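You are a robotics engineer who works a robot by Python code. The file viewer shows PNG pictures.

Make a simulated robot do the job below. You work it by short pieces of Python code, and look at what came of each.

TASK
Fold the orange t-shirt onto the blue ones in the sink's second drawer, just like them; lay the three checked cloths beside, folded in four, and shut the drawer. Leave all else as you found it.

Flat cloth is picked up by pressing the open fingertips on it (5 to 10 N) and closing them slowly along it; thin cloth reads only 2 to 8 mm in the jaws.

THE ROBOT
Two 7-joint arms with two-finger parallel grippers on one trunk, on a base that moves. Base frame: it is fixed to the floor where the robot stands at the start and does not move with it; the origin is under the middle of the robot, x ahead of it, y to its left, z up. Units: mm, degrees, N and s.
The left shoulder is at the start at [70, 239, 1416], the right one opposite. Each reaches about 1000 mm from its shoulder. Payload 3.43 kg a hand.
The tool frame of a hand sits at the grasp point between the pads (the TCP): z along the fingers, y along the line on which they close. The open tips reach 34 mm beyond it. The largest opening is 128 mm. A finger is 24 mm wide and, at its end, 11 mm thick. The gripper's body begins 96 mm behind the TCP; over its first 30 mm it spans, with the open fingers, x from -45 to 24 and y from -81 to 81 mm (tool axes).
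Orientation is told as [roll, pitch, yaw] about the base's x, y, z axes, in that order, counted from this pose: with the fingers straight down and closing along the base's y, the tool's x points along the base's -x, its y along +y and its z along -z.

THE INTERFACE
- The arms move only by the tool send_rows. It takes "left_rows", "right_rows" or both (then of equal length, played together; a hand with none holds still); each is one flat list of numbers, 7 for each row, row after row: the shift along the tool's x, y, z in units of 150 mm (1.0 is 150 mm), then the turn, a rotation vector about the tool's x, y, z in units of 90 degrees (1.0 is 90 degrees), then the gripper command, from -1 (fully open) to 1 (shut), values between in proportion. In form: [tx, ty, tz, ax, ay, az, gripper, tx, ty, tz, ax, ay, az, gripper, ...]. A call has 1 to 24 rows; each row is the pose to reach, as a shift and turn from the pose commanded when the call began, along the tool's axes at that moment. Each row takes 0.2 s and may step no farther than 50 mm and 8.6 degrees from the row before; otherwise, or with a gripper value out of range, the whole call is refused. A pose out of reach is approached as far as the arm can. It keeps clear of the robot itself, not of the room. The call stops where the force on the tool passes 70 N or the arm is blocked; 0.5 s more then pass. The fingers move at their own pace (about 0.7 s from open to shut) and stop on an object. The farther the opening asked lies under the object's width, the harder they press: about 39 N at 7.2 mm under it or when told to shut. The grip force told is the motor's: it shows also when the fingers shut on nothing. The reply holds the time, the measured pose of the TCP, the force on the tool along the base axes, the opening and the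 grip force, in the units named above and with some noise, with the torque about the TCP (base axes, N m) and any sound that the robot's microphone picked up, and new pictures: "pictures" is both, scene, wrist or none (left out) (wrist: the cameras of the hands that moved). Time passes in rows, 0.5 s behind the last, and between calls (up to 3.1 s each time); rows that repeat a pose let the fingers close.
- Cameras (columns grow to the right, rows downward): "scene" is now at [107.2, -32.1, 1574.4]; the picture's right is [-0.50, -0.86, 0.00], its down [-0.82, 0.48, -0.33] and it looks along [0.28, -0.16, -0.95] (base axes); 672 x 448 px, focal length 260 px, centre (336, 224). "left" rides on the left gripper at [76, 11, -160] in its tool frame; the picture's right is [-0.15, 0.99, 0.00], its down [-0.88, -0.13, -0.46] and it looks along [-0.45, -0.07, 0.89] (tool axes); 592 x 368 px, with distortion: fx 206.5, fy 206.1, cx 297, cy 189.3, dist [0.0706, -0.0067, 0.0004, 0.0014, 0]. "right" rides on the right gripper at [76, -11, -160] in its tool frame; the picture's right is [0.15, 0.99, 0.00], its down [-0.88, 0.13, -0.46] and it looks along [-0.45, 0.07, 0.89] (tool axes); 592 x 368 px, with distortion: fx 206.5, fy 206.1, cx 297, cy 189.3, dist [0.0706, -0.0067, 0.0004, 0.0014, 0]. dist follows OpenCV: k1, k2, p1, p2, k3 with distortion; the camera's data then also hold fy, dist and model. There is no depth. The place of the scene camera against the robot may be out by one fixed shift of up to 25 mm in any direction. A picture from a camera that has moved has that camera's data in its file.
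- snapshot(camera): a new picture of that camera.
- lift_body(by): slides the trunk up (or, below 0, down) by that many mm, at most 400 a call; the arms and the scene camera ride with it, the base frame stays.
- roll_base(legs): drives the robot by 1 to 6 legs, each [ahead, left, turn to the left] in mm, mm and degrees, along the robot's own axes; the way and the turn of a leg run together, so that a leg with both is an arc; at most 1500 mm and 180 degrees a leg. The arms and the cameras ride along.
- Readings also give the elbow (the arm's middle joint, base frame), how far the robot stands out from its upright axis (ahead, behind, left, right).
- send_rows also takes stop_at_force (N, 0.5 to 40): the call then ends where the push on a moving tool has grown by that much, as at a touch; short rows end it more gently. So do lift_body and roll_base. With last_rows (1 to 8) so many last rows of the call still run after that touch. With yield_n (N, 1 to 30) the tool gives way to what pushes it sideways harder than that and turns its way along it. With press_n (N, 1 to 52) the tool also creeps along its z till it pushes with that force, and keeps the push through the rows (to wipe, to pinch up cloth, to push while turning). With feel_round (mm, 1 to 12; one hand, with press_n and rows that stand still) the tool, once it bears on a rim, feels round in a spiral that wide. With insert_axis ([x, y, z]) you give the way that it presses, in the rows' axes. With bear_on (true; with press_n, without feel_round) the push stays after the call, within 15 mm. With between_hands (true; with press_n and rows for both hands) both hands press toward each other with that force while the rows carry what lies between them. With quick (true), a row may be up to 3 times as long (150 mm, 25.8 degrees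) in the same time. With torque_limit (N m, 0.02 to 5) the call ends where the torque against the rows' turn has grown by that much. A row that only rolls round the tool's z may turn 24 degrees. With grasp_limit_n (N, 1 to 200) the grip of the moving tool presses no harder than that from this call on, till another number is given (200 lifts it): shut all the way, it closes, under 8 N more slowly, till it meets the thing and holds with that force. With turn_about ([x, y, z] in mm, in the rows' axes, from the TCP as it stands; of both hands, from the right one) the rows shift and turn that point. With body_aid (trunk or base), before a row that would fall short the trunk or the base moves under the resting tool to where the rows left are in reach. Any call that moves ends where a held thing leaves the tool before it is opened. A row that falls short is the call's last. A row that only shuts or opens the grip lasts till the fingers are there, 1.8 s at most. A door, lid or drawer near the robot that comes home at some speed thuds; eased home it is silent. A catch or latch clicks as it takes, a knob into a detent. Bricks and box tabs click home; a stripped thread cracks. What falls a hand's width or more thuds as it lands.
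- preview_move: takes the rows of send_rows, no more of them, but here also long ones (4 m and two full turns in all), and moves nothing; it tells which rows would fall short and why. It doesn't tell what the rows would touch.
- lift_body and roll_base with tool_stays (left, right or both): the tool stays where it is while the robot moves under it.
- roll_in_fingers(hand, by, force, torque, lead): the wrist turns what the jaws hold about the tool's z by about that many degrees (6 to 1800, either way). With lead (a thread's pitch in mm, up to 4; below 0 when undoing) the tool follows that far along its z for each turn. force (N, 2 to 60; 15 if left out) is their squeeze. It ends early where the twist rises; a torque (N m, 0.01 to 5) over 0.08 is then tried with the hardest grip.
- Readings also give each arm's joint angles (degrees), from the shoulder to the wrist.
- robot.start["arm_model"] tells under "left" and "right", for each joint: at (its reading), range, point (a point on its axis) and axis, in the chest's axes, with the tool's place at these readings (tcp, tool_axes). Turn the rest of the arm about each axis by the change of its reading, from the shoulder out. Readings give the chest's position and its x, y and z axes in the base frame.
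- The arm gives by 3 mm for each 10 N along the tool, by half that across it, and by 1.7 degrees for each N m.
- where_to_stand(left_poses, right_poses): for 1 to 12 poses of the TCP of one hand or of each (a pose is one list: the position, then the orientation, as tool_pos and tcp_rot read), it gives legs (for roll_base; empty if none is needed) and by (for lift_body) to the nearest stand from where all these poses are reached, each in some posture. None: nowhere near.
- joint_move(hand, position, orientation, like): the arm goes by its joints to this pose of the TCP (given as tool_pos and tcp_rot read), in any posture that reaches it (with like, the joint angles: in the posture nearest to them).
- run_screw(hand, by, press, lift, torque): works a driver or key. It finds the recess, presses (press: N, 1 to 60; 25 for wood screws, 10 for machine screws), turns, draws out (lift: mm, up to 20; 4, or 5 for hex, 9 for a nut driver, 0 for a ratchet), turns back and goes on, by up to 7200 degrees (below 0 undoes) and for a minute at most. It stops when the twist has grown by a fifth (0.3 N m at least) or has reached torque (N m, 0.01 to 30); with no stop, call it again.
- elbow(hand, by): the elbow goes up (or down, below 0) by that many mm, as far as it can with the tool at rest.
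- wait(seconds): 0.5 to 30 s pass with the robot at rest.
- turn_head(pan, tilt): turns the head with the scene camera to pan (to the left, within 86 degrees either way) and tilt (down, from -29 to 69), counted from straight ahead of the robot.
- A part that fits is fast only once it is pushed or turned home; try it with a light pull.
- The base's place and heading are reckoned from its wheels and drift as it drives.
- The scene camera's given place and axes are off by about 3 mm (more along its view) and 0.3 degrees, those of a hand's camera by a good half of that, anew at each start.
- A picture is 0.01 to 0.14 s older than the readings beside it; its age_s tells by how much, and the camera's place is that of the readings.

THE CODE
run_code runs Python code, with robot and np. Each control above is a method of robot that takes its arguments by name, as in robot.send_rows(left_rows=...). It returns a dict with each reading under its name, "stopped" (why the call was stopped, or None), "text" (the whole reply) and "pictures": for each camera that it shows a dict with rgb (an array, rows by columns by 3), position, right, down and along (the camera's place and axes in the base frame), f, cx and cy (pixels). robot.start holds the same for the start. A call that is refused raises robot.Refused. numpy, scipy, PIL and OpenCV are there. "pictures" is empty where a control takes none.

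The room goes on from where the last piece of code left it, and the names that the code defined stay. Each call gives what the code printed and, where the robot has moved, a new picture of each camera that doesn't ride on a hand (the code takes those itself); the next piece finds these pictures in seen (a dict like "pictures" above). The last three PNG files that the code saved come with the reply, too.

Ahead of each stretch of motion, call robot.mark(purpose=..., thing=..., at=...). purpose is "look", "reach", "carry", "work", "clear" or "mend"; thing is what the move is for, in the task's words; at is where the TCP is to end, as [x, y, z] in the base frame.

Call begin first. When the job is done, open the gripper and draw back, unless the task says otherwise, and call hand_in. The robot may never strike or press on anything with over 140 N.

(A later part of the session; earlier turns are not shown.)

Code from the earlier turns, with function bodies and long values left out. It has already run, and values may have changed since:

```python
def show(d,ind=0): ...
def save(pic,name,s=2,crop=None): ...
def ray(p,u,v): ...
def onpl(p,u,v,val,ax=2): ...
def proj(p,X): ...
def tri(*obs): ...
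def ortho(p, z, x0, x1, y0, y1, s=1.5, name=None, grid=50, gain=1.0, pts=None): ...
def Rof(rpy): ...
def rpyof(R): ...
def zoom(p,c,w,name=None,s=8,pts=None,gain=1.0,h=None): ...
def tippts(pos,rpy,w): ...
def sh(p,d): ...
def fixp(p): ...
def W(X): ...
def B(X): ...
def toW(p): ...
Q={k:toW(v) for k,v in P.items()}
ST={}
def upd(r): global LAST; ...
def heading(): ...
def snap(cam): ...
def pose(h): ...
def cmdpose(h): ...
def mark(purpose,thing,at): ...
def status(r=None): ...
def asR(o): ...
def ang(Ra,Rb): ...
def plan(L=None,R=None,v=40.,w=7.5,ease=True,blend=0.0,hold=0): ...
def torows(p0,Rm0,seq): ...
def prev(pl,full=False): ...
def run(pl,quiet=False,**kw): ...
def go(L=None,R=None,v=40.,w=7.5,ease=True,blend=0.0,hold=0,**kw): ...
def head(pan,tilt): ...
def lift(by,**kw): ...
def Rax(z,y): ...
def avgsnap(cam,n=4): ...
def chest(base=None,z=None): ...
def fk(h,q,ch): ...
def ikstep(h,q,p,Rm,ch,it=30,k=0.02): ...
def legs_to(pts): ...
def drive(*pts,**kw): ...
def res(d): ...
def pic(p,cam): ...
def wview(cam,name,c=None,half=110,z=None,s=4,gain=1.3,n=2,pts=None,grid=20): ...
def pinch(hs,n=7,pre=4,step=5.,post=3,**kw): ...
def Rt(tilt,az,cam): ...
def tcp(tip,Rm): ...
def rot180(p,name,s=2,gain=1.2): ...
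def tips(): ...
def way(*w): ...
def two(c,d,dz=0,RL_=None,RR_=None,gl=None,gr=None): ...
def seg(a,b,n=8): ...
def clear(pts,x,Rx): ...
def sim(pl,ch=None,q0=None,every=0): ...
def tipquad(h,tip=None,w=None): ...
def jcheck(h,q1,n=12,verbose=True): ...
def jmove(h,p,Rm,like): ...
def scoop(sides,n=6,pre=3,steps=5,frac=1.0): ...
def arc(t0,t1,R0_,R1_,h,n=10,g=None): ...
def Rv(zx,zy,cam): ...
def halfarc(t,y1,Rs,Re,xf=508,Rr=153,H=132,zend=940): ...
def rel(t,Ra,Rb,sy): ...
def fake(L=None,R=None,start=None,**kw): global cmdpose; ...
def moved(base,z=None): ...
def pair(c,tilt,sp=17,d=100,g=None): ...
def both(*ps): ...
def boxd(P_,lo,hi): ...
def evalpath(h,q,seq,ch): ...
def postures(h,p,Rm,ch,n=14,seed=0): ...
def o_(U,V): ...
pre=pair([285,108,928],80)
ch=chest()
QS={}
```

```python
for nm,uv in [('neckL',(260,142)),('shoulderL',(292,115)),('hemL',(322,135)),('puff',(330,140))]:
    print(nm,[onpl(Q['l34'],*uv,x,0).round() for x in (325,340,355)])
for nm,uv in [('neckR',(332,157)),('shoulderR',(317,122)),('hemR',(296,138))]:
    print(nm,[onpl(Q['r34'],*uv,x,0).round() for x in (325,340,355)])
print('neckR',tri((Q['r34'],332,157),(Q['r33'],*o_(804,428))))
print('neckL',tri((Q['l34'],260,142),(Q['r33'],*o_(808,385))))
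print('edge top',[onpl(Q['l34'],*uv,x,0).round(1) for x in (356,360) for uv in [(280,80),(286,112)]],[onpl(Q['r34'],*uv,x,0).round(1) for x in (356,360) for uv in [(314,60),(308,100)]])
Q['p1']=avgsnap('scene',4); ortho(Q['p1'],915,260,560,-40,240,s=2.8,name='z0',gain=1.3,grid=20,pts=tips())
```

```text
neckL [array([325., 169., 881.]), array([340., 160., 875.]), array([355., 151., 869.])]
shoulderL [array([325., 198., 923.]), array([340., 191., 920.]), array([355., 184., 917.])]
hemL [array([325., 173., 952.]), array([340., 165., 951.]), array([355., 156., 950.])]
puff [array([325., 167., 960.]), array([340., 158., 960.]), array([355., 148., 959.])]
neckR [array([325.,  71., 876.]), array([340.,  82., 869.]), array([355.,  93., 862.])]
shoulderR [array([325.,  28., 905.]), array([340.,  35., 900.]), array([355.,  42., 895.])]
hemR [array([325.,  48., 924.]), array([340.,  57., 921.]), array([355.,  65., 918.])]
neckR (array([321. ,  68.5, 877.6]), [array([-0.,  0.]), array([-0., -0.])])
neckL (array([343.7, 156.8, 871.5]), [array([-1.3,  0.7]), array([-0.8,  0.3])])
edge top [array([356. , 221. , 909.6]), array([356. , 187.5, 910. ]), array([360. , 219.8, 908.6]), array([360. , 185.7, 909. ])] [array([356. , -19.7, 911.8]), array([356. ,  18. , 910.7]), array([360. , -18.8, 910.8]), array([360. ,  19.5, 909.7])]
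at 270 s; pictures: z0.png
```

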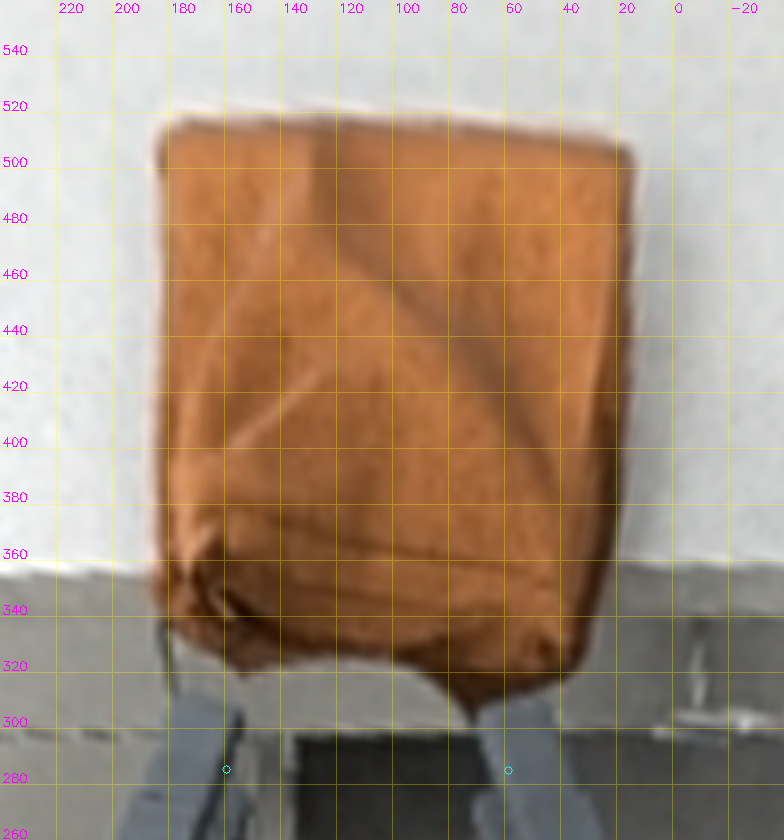

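```python
def pj(x,zlow,w,tilt=87): return pair([x,108,zlow+w/2],tilt,sp=16,d=102,g=w)
pl=plan(**both(pj(300,862,100),pj(351,861,102),pj(347,880,84),pj(334,900,64),pj(351,906,58)),v=[30,22,12,12,10],ease=False,blend=0.3)
sim(pl); rr=prev(pl)
if 'every row' in rr['text']:
    mark('reach','orange t-shirt',[318,168,918]); run(pl)
    Q['l35']=avgsnap('left',2); zoom(Q['l35'],(296,160),200,'z0',s=5,gain=1.4,h=170)
    Q['r35']=avgsnap('right',2); zoom(Q['r35'],(296,160),200,'z1',s=5,gain=1.4,h=170)
```

```text
l 8 [318. 168. 937.] err 0 0 elb [  32.  547. 1060.] sw 524 [ 14  35 -74 105 -69 -66  15]
  max err 0 clear {}
r 8 [318.  48. 937.] err 0 0 elb [-111. -275. 1031.] sw 566 [ 18  23 -70  96 -73 -38  12]
  max err 0 clear {}
  arm-arm axis dist 181
every row is in reach
  > left joints allow a turn about the tool's z of: [220.0, -170.0]
  > right joints allow a turn about the tool's z of: [350.0, -220.0]
L [318.3 166.7 936.8] rpy [  86.7   -0.9 -106.2] w 58.1 gf 0.1 F [ 0.4 -0.7  4.2] elb [  32.  547. 1061.] q [ 14  35 -74 105 -69 -66  15]
R [318.9  47.5 936.5] rpy [-87.2  -0.8 106.1] w 58.1 gf 0.1 F [1.8 1.  1. ] elb [-111. -278. 1031.] q [ 18  23 -71  96 -73 -39  12]
t 273.3 base [-230.  134.] -11.9 chest z 1415.9
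at 273 s; pictures: scene, z0.png, z1.png
```

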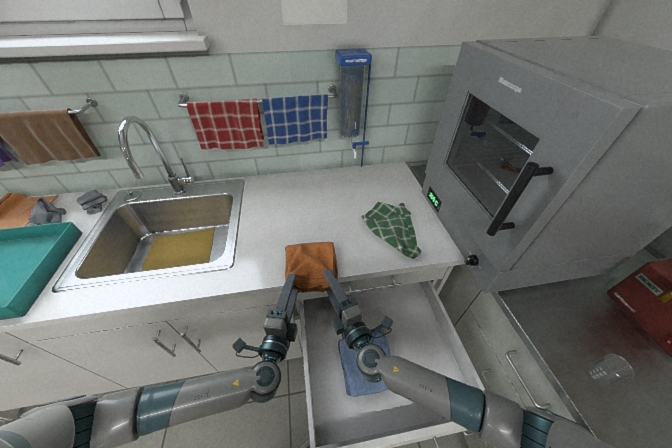

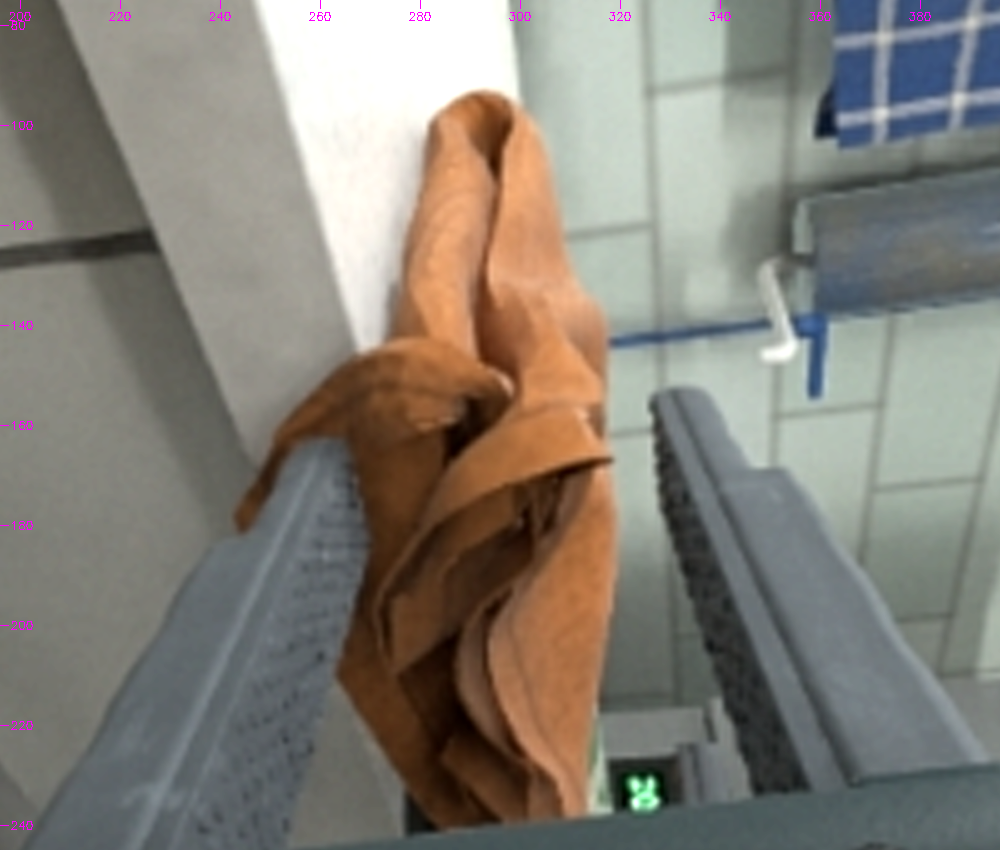

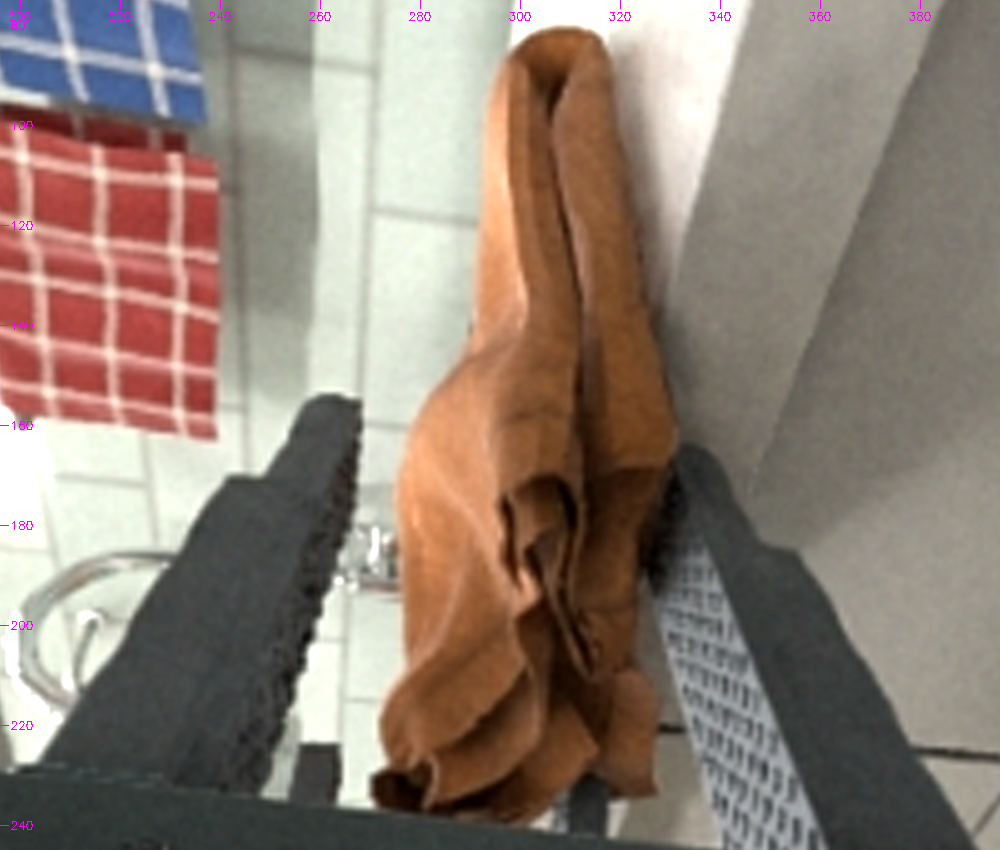

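```python
print('slab bottom',[onpl(Q['l35'],*uv,359,0).round() for uv in [(215,90),(238,145)]],[onpl(Q['r35'],*uv,359,0).round() for uv in [(381,80),(355,150)]])
print('neck tip',tri((Q['l35'],244,181),(Q['r35'],327,234)))
def pjl(x,zlow,w,y=155):
    e=pair([x,y-51,zlow+w/2],87,sp=16,d=102,g=w)[0]; return e
pl=plan(L=[pjl(322,900,64),pjl(322,858,106),pjl(368,858,106),pjl(364,871,92),pjl(352,877,86),pjl(345,890,74),pjl(343,902,62),pjl(351,907,57)],v=[20,25,20,10,10,10,10,10],ease=False)
mark('mend','orange t-shirt',[318,164,936]); run(pl)
Q['l36']=avgsnap('left',2); zoom(Q['l36'],(296,160),200,'z0',s=5,gain=1.4,h=170)
Q['r36']=avgsnap('right',2); zoom(Q['r36'],(296,180),200,'z1',s=5,gain=1.4,h=170)
```

```text
slab bottom [array([359., 237., 882.]), array([359., 188., 882.])] [array([359., -29., 882.]), array([359.,  33., 881.])]
neck tip (array([344.7, 154.7, 880.2]), [array([-0.2,  0.1]), array([-0.1, -0.1])])
  > left joints allow a turn about the tool's z of: [220.0, -160.0]
L [317.9 164.3 938. ] rpy [  87.2   -0.8 -105.8] w 56.4 gf 0.0 F [ 1.2 -0.5  4. ] elb [  29.  544. 1058.] q [ 14  34 -74 105 -70 -66  14]
R [318.9  47.4 936.5] rpy [-87.2  -0.8 106.1] w 58.1 gf 0.1 F [2.  0.8 0.8] elb [-111. -278. 1031.] q [ 18  23 -71  96 -73 -39  12]
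t 275.8 base [-230.  134.] -11.9 chest z 1415.7
at 276 s; pictures: scene, z0.png, z1.png
```

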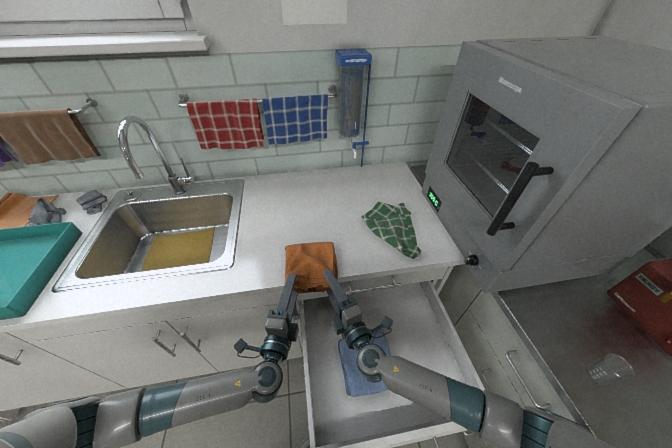

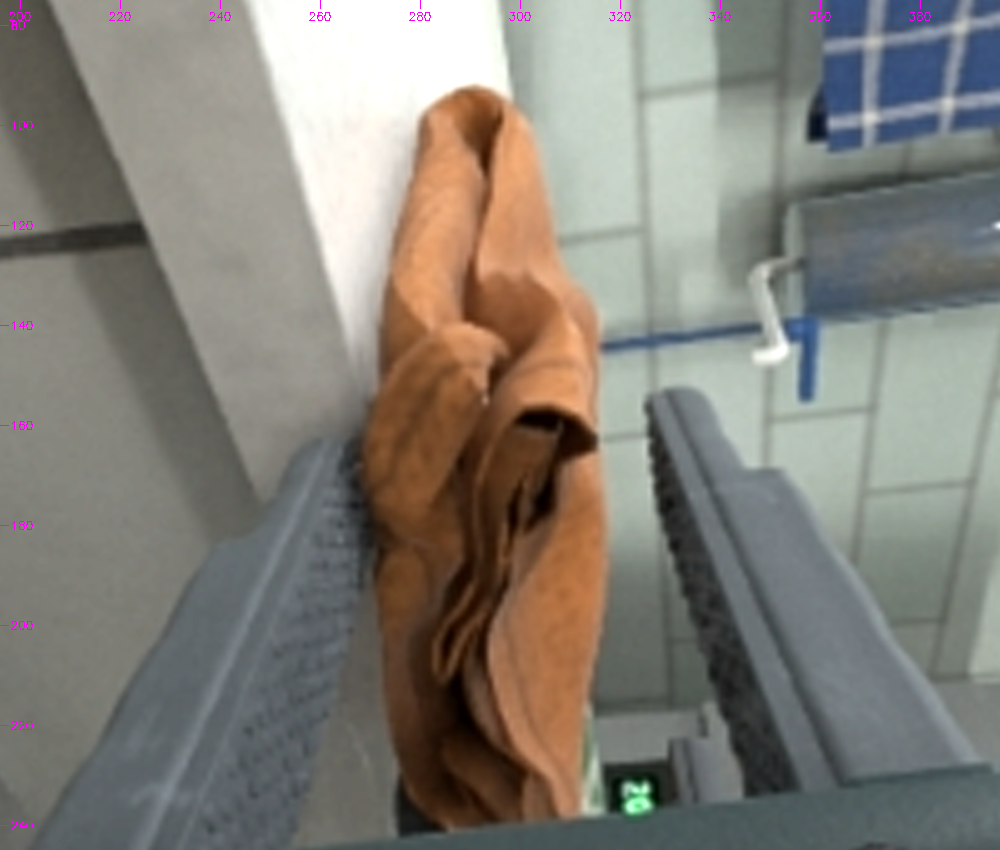

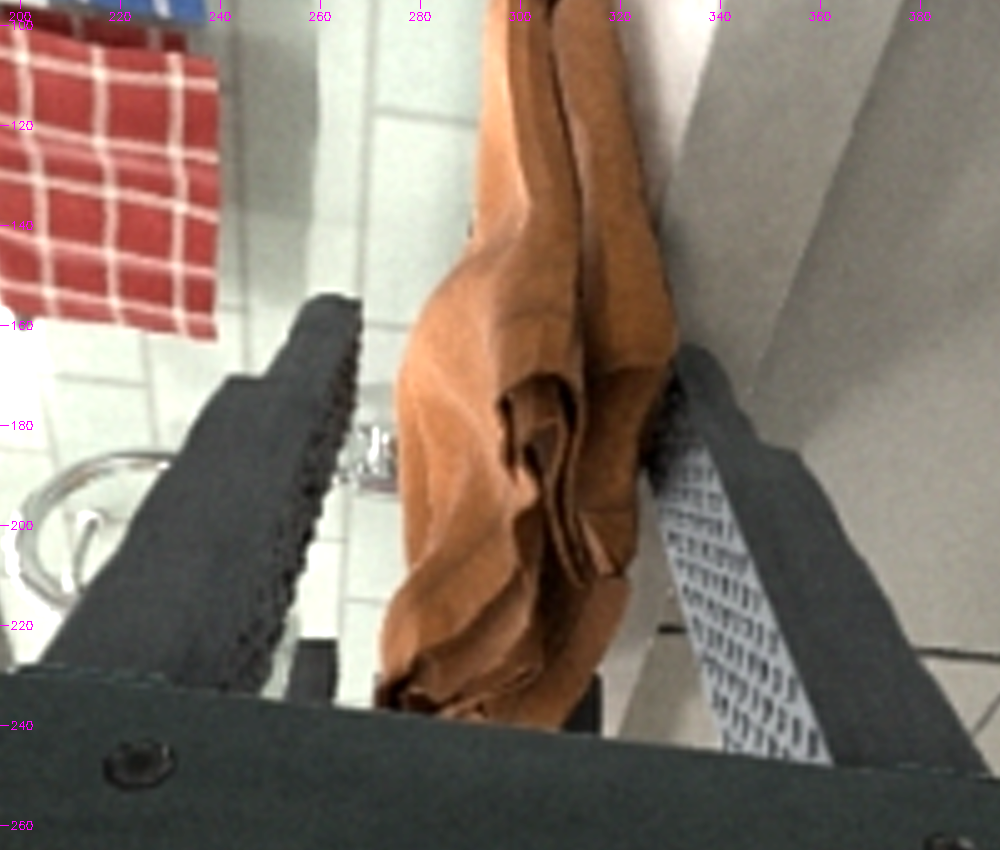

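```python
def pj(x,zlow,w,tilt=87): return pair([x,106,zlow+w/2],tilt,sp=16,d=98,g=w)
go(**both(pj(350,925,50),pj(362,925,50)),v=10,ease=False,quiet=True)
seq=[pj(362,925,w) for w in (38,26,14,0,0,0,0)]
run({'left':[s[0] for s in seq],'right':[s[1] for s in seq]})
def pc(c,tilt,g=0): return pair(c,tilt,sp=16,d=98,g=g)
pl=plan(**both(pc([362,106,985],68),pc([375,106,1060],48),pc([385,106,1125],30)),v=22,blend=0.5); sim(pl); rr=prev(pl)
if 'every row' in rr['text'] and min(ST['left_grip_width'],ST['right_grip_width'])>2.5:
    mark('carry','orange t-shirt',[255,-6,725]); run(pl)
    Q['l37']=avgsnap('left',2); rot180(Q['l37'],'z0')
    Q['r37']=avgsnap('right',2); rot180(Q['r37'],'z1')
```

```text
> left joints allow a turn about the tool's z of: [200.0, -160.0]
  > right joints allow a turn about the tool's z of: [360.0, -220.0]
L [328.8 164.6 928.1] rpy [  87.1   -0.7 -106.2] w 7.8 gf 9.5 F [ 0.5 -0.6  4.8] elb [  36.  541. 1059.] q [ 15  34 -74 102 -70 -65  16]
R [328.9  48.1 927.4] rpy [-87.3  -0.7 105.8] w 7.8 gf 4.6 F [ 1.2 -0.1  4.2] elb [-106. -269. 1029.] q [ 18  21 -70  93 -75 -38  14]
t 278.5 base [-230.  134.] -11.9 chest z 1415.5
l 11 [ 369.  164. 1153.] err 0 0 elb [ 214.  528. 1197.] sw 394 [ 49  37 -49 130  43 -98 -16]
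  max err 0 clear {'counter': 105}
r 11 [ 369.   48. 1153.] err 0 0 elb [ 121. -299. 1220.] sw 483 [ 60  19 -63 113  47 -88 -29]
  max err 0 clear {'oven': 101, 'counter': 105}
  arm-arm axis dist 177
every row is in reach
  > left joints allow a turn about the tool's z of: [210.0, -210.0]
  > right joints allow a turn about the tool's z of: [180.0, -220.0]
L [ 368.9  163.9 1153.8] rpy [ 31.1 -13.8 -98. ] w 7.5 gf 7.7 F [ 0.6 -0.3  1.3] elb [ 214.  528. 1198.] q [ 49  37 -49 131  43 -99 -15]
R [ 370.    47.6 1152.6] rpy [-30.9 -13.9  98.1] w 7.8 gf 4.7 F [ 0.9  0.3 -0.4] elb [ 123. -303. 1225.] q [ 61  19 -64 114  47 -88 -27]
t 281.6 base [-230.  134.] -11.9 chest z 1415.2
at 283 s; pictures: scene, z0.png, z1.png
```

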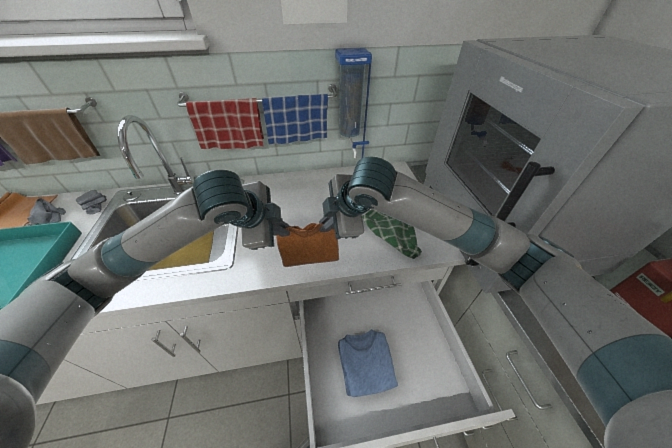

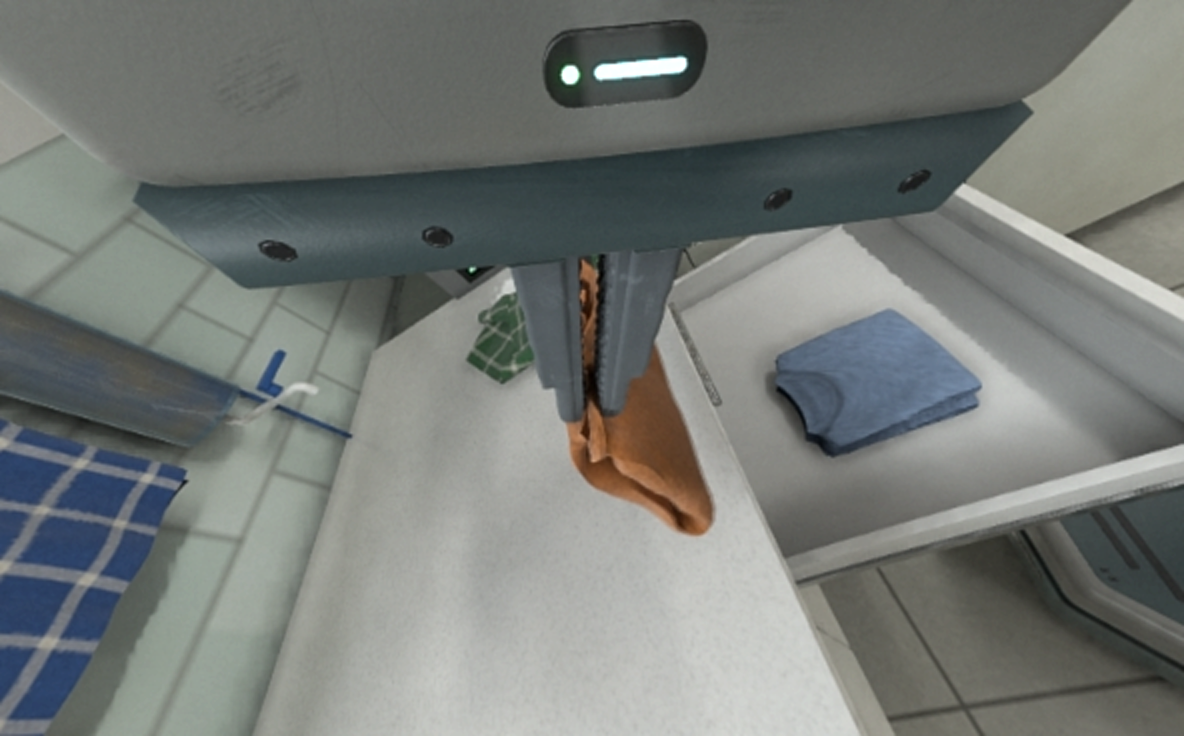

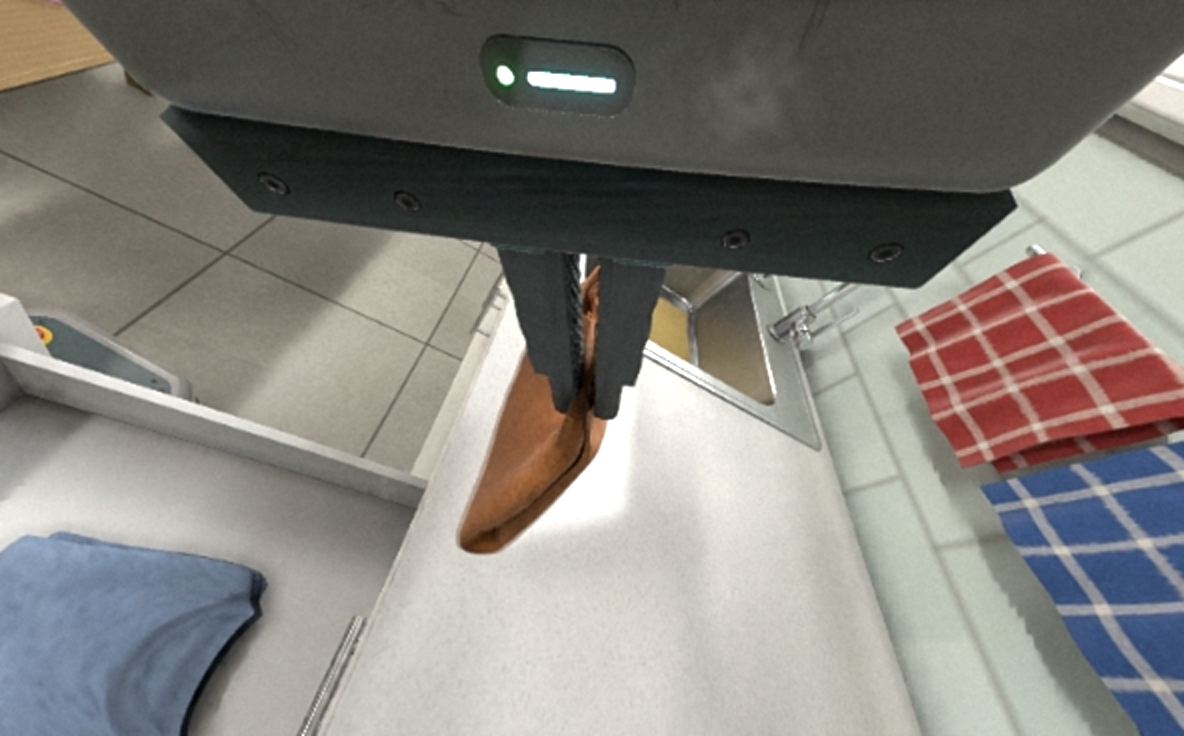

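```python
pl=plan(**both(pc([280,40,1090],22),pc([150,-40,930],10),pc([98,-52,825],3)),v=32,blend=1); sim(pl); rr=prev(pl)
if 'every row' in rr['text']:
    run(pl,quiet=False)
```

```text
l 15 [ 96.   6. 858.] err 0 0 elb [  73.  405. 1030.] sw 477 [ 22  16 -73 114  24 -88   0]
  max err 0 clear {}
r 15 [  96. -110.  858.] err 0 0 elb [-122. -436. 1146.] sw 448 [ 28  48 -71 120  48 -69 -37]
  max err 0 clear {'oven': 96}
  arm-arm axis dist 177
every row is in reach
  > left joints allow a turn about the tool's z of: [250.0, -160.0]
  > right joints allow a turn about the tool's z of: [280.0, -190.0]
L [ 95.7   7.3 857.8] rpy [  2.9 -16.  -90.9] w 7.1 gf 7.5 F [-0.1 -0.5  0.8] elb [ 114.  409. 1054.] q [ 29  18 -81 115  27 -84   8]
R [  95.8 -110.8  858.7] rpy [ -2.9 -16.   90.8] w 7.8 gf 4.7 F [-0.5  0.4 -0.3] elb [-122. -438. 1146.] q [ 28  48 -71 120  48 -69 -36]
t 287.7 base [-230.  134.] -11.9 chest z 1415.3
at 288 s; pictures: scene
```

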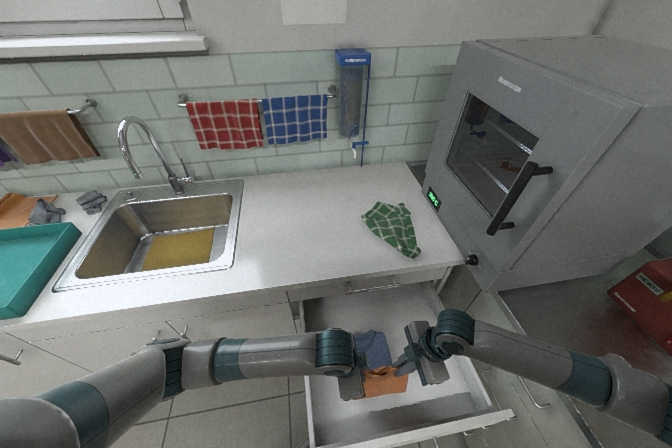

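```python
Q['l38']=avgsnap('left',2); zoom(Q['l38'],(310,120),260,'z0',s=4,gain=1.3,h=220)
Q['r38']=avgsnap('right',2); zoom(Q['r38'],(290,120),260,'z1',s=4,gain=1.3,h=220)
Q['p2']=avgsnap('scene',3); zoom(Q['p2'],(370,365),120,'z2',s=7,gain=1.4)
```

```text
at 288 s; pictures: z0.png, z1.png, z2.png
```

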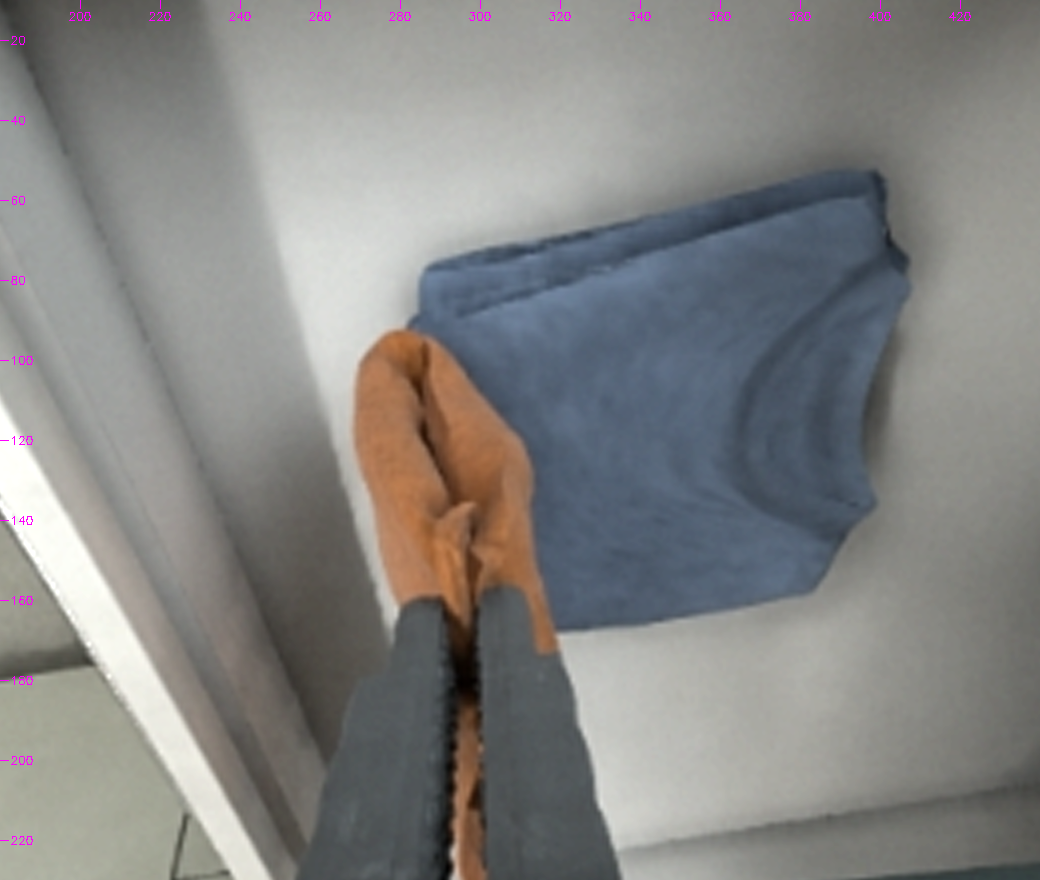

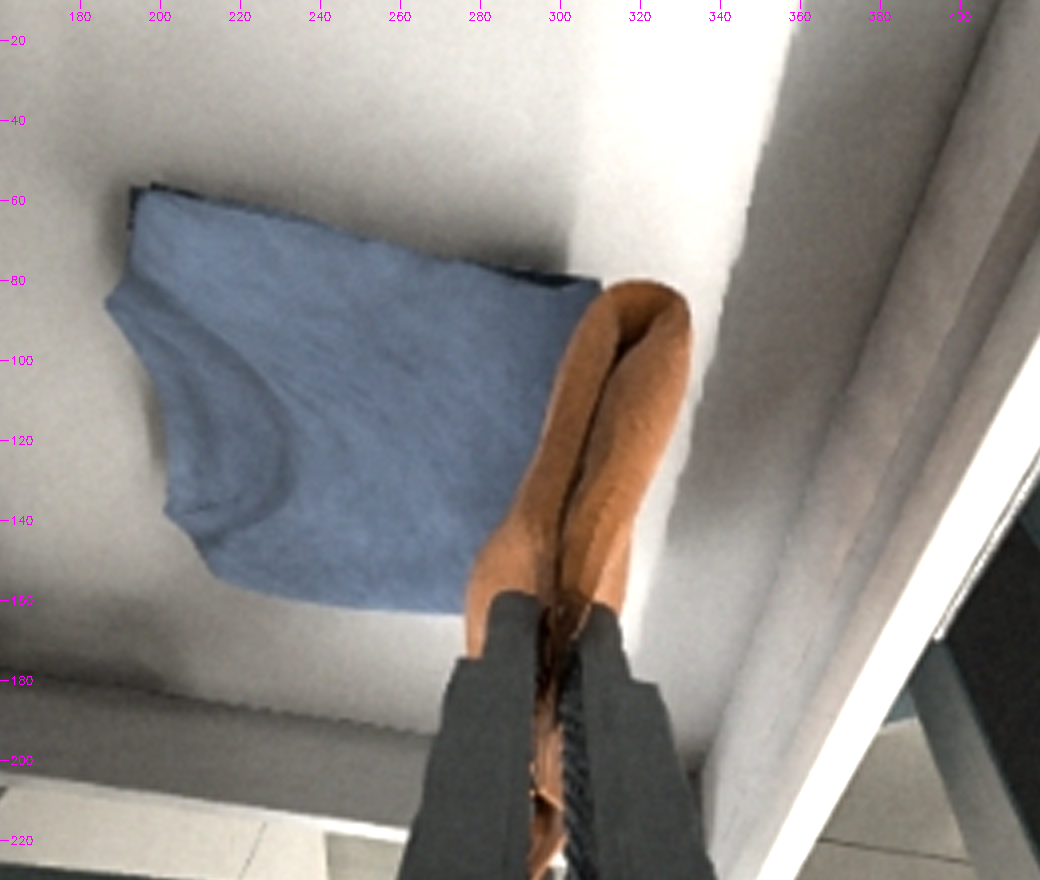

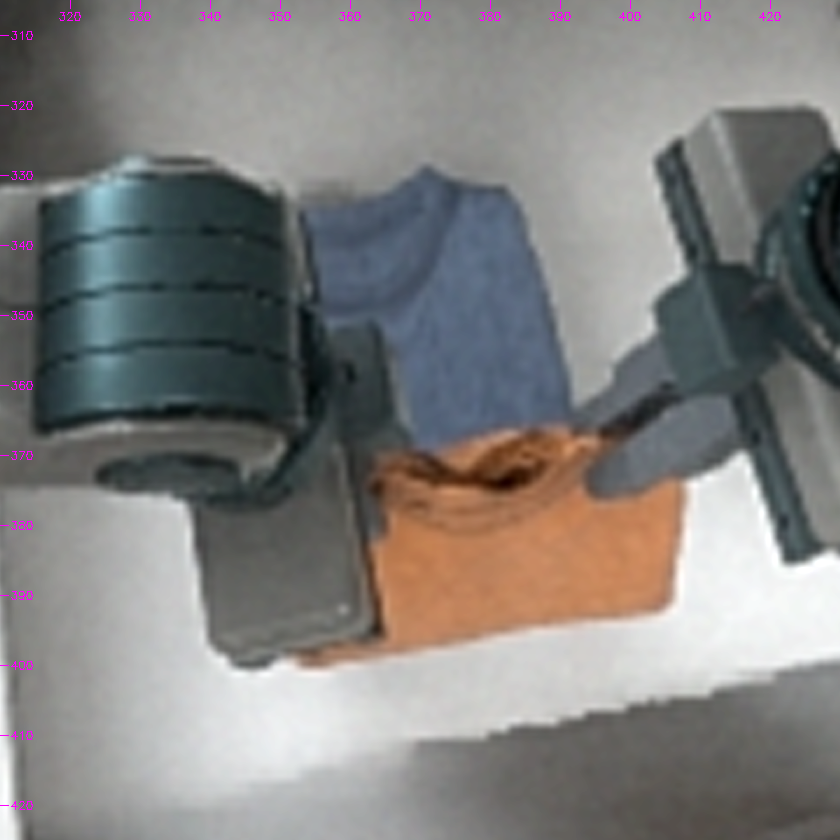

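```python
print('foldL',tri((Q['l38'],274,96),(Q['p2'],353,399.5)),'foldR',tri((Q['r38'],329,83),(Q['p2'],406,391.5)))
print('blue neckL',tri((Q['l38'],407,82),(Q['r38'],201,138)),'neckR',tri((Q['l38'],399,136),(Q['r38'],186.5,85)),'farR',tri((Q['l38'],383,158),(Q['r38'],196,58)))
print('blue near',onpl(Q['l38'],283,90,655).round(),onpl(Q['r38'],310,82,655).round())
```

```text
foldL (array([ 79.4,  15.4, 656.4]), [array([-0.7, -0.5]), array([ 0.2, -0.4])]) foldR (array([  70.2, -145.9,  682.6]), [array([ 1.4, -0.5]), array([-0.5, -0.6])])
blue neckL (array([283. ,  -4.1, 652.7]), [array([-1.2,  0.1]), array([-1. ,  0.1])]) neckR (array([288.2, -95.7, 654.5]), [array([-1.6, -0.1]), array([-1.9, -0. ])]) farR (array([ 263.6, -136.6,  658.9]), [array([-1.5, -0.1]), array([-2.2, -0.2])])
blue near [ 95.  20. 655.] [  97. -135.  655.]
at 288 s; pictures: none, as the robot has not moved
```

```python
ws=[pc([121,-46,824],3),pc([122,-46,806],2)]
for a in (70,55,40,25): ws.append(pc([105+141*np.cos(np.radians(a)),-46,668+141*np.sin(np.radians(a))],0))
ws.append(pc([238,-47,697],0))
pl=plan(**both(*ws),v=16,blend=0.4); sim(pl); rr=prev(pl)
if 'every row' in rr['text']:
    run(pl)
    Q['l39']=wview('left','z0',c=[185,-55],half=130,s=3.4,z=675,gain=1.3)
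    Q['r39']=wview('right','z1',c=[185,-55],half=130,s=3.4,z=675,gain=1.3)
    Q['p3']=avgsnap('scene',3); zoom(Q['p3'],(370,355),110,'z2',s=7,gain=1.4)
```

```text
l 14 [238.  11. 730.] err 0 0 elb [ 140.  380. 1069.] sw 640 [ 34  15 -77  78  42 -60 -16]
  max err 0 clear {'counter': 14}
r 14 [ 238. -105.  730.] err 0 0 elb [ -22. -334. 1099.] sw 646 [ 35  28 -72  76  60 -60 -60]
  max err 0 clear {'counter': 14}
  arm-arm axis dist 177
every row is in reach
  > left joints allow a turn about the tool's z of: [210.0, -190.0]
  > right joints allow a turn about the tool's z of: [270.0, -120.0]
L [238.6  12.2 729.9] rpy [  0.3 -16.1 -90.4] w 7.1 gf 7.7 F [-0.3 -0.5  1.6] elb [ 137.  384. 1067.] q [ 33  15 -77  79  41 -60 -16]
R [ 238.3 -105.1  730.1] rpy [ -0.3 -16.1  90.1] w 7.8 gf 4.8 F [-1.   0.5  0.1] elb [ -25. -336. 1098.] q [ 34  28 -72  77  59 -60 -59]
t 291.6 base [-230.  134.] -11.9 chest z 1415.3
at 292 s; pictures: scene, z0.png, z1.png, z2.png
```

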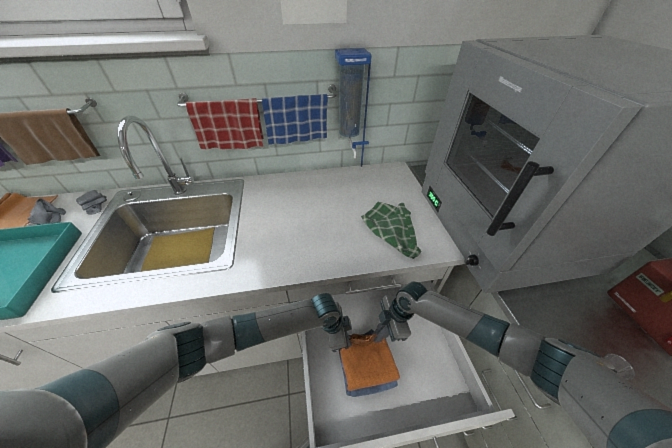

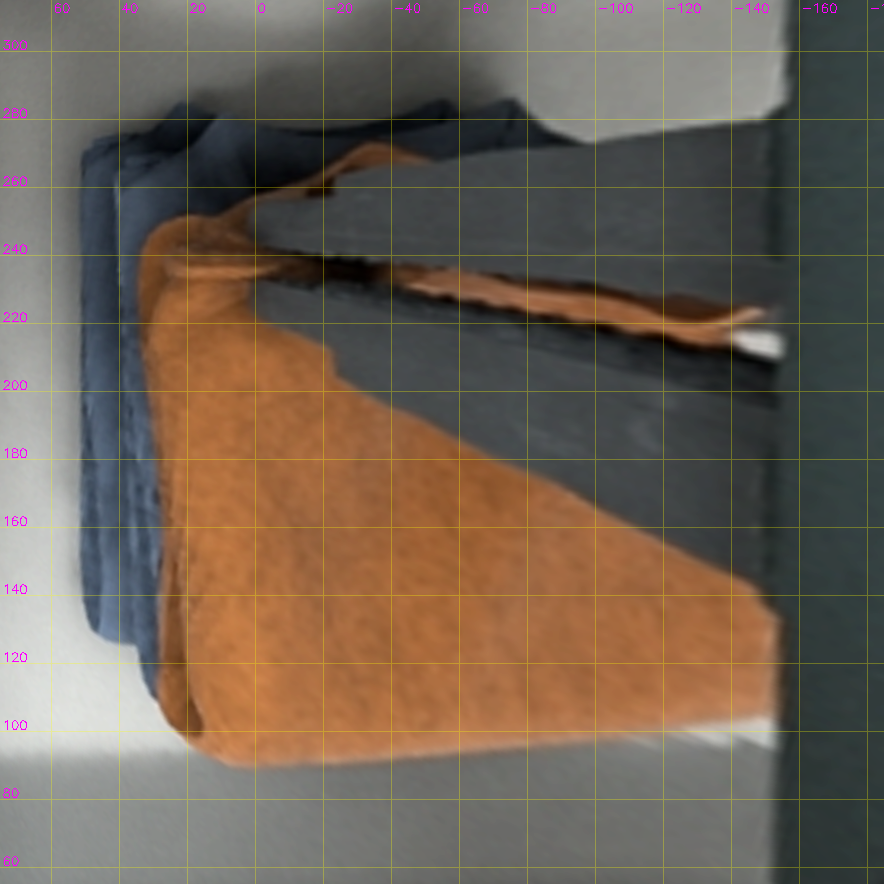

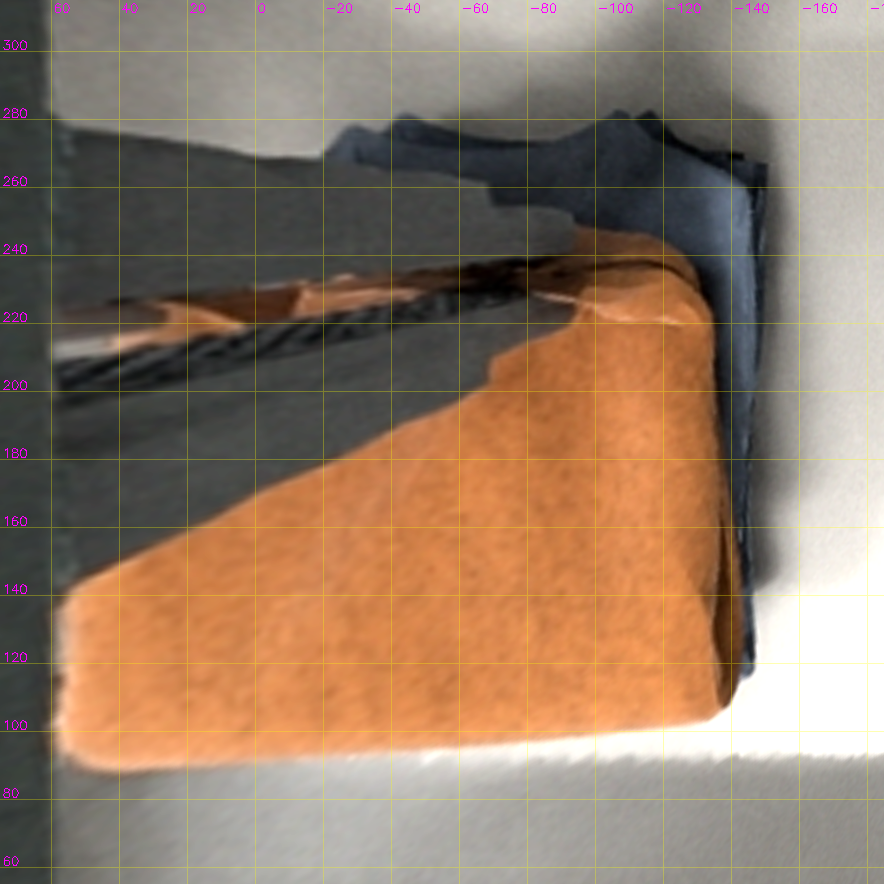

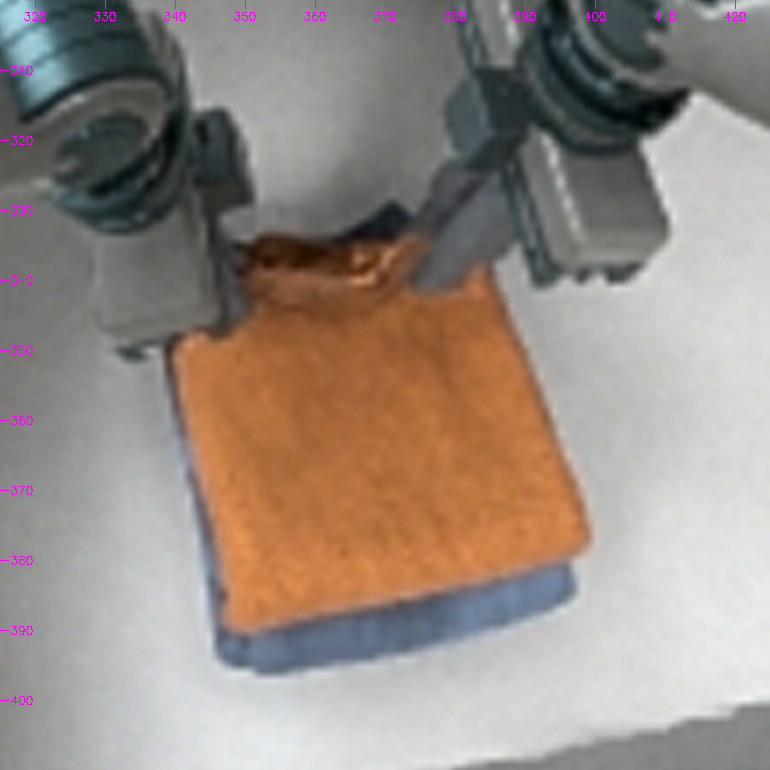

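```python
mark('clear','orange t-shirt',[225,12,850])
pl=plan(**both(pc([238,-47,694],0,0),pc([249,-47,694],0,30),pc([261,-47,696],0,54),pc([268,-47,706],3,54),pc([262,-47,745],5,54),pc([235,-47,830],8,54)),v=[10,10,10,10,20,30],ease=False); sim(pl); run(pl)
Q['l40']=wview('left','z0',c=[185,-55],half=130,s=3.4,z=680,gain=1.3)
Q['r40']=wview('right','z1',c=[185,-55],half=130,s=3.4,z=680,gain=1.3)
Q['p4']=avgsnap('scene',3); zoom(Q['p4'],(370,355),110,'z2',s=7,gain=1.4)
```

```text
l 8 [230.  11. 862.] err 0 0 elb [ 164.  413. 1091.] sw 530 [ 37  20 -76 104  34 -77  -3]
  max err 0 clear {'counter': -9}
r 8 [ 230. -105.  862.] err 0 0 elb [ -44. -399. 1140.] sw 529 [ 37  38 -69 104  53 -68 -45]
  max err 1 clear {'counter': -9}
  arm-arm axis dist 177
  > left joints allow a turn about the tool's z of: [230.0, -170.0]
  > right joints allow a turn about the tool's z of: [270.0, -180.0]
L [231.   10.7 862.4] rpy [  8.3 -15.7 -92. ] w 54.4 gf 0.1 F [-0.5 -0.2 -0.2] elb [ 163.  413. 1092.] q [ 37  20 -76 104  33 -78  -2]
R [ 231.  -105.   861.9] rpy [ -8.2 -15.8  92.2] w 53.7 gf 0.0 F [ 0.   0.4 -0.5] elb [ -46. -398. 1139.] q [ 37  38 -69 104  53 -68 -45]
t 294.3 base [-230.  134.] -11.9 chest z 1416.1
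at 294 s; pictures: scene, z0.png, z1.png, z2.png
```

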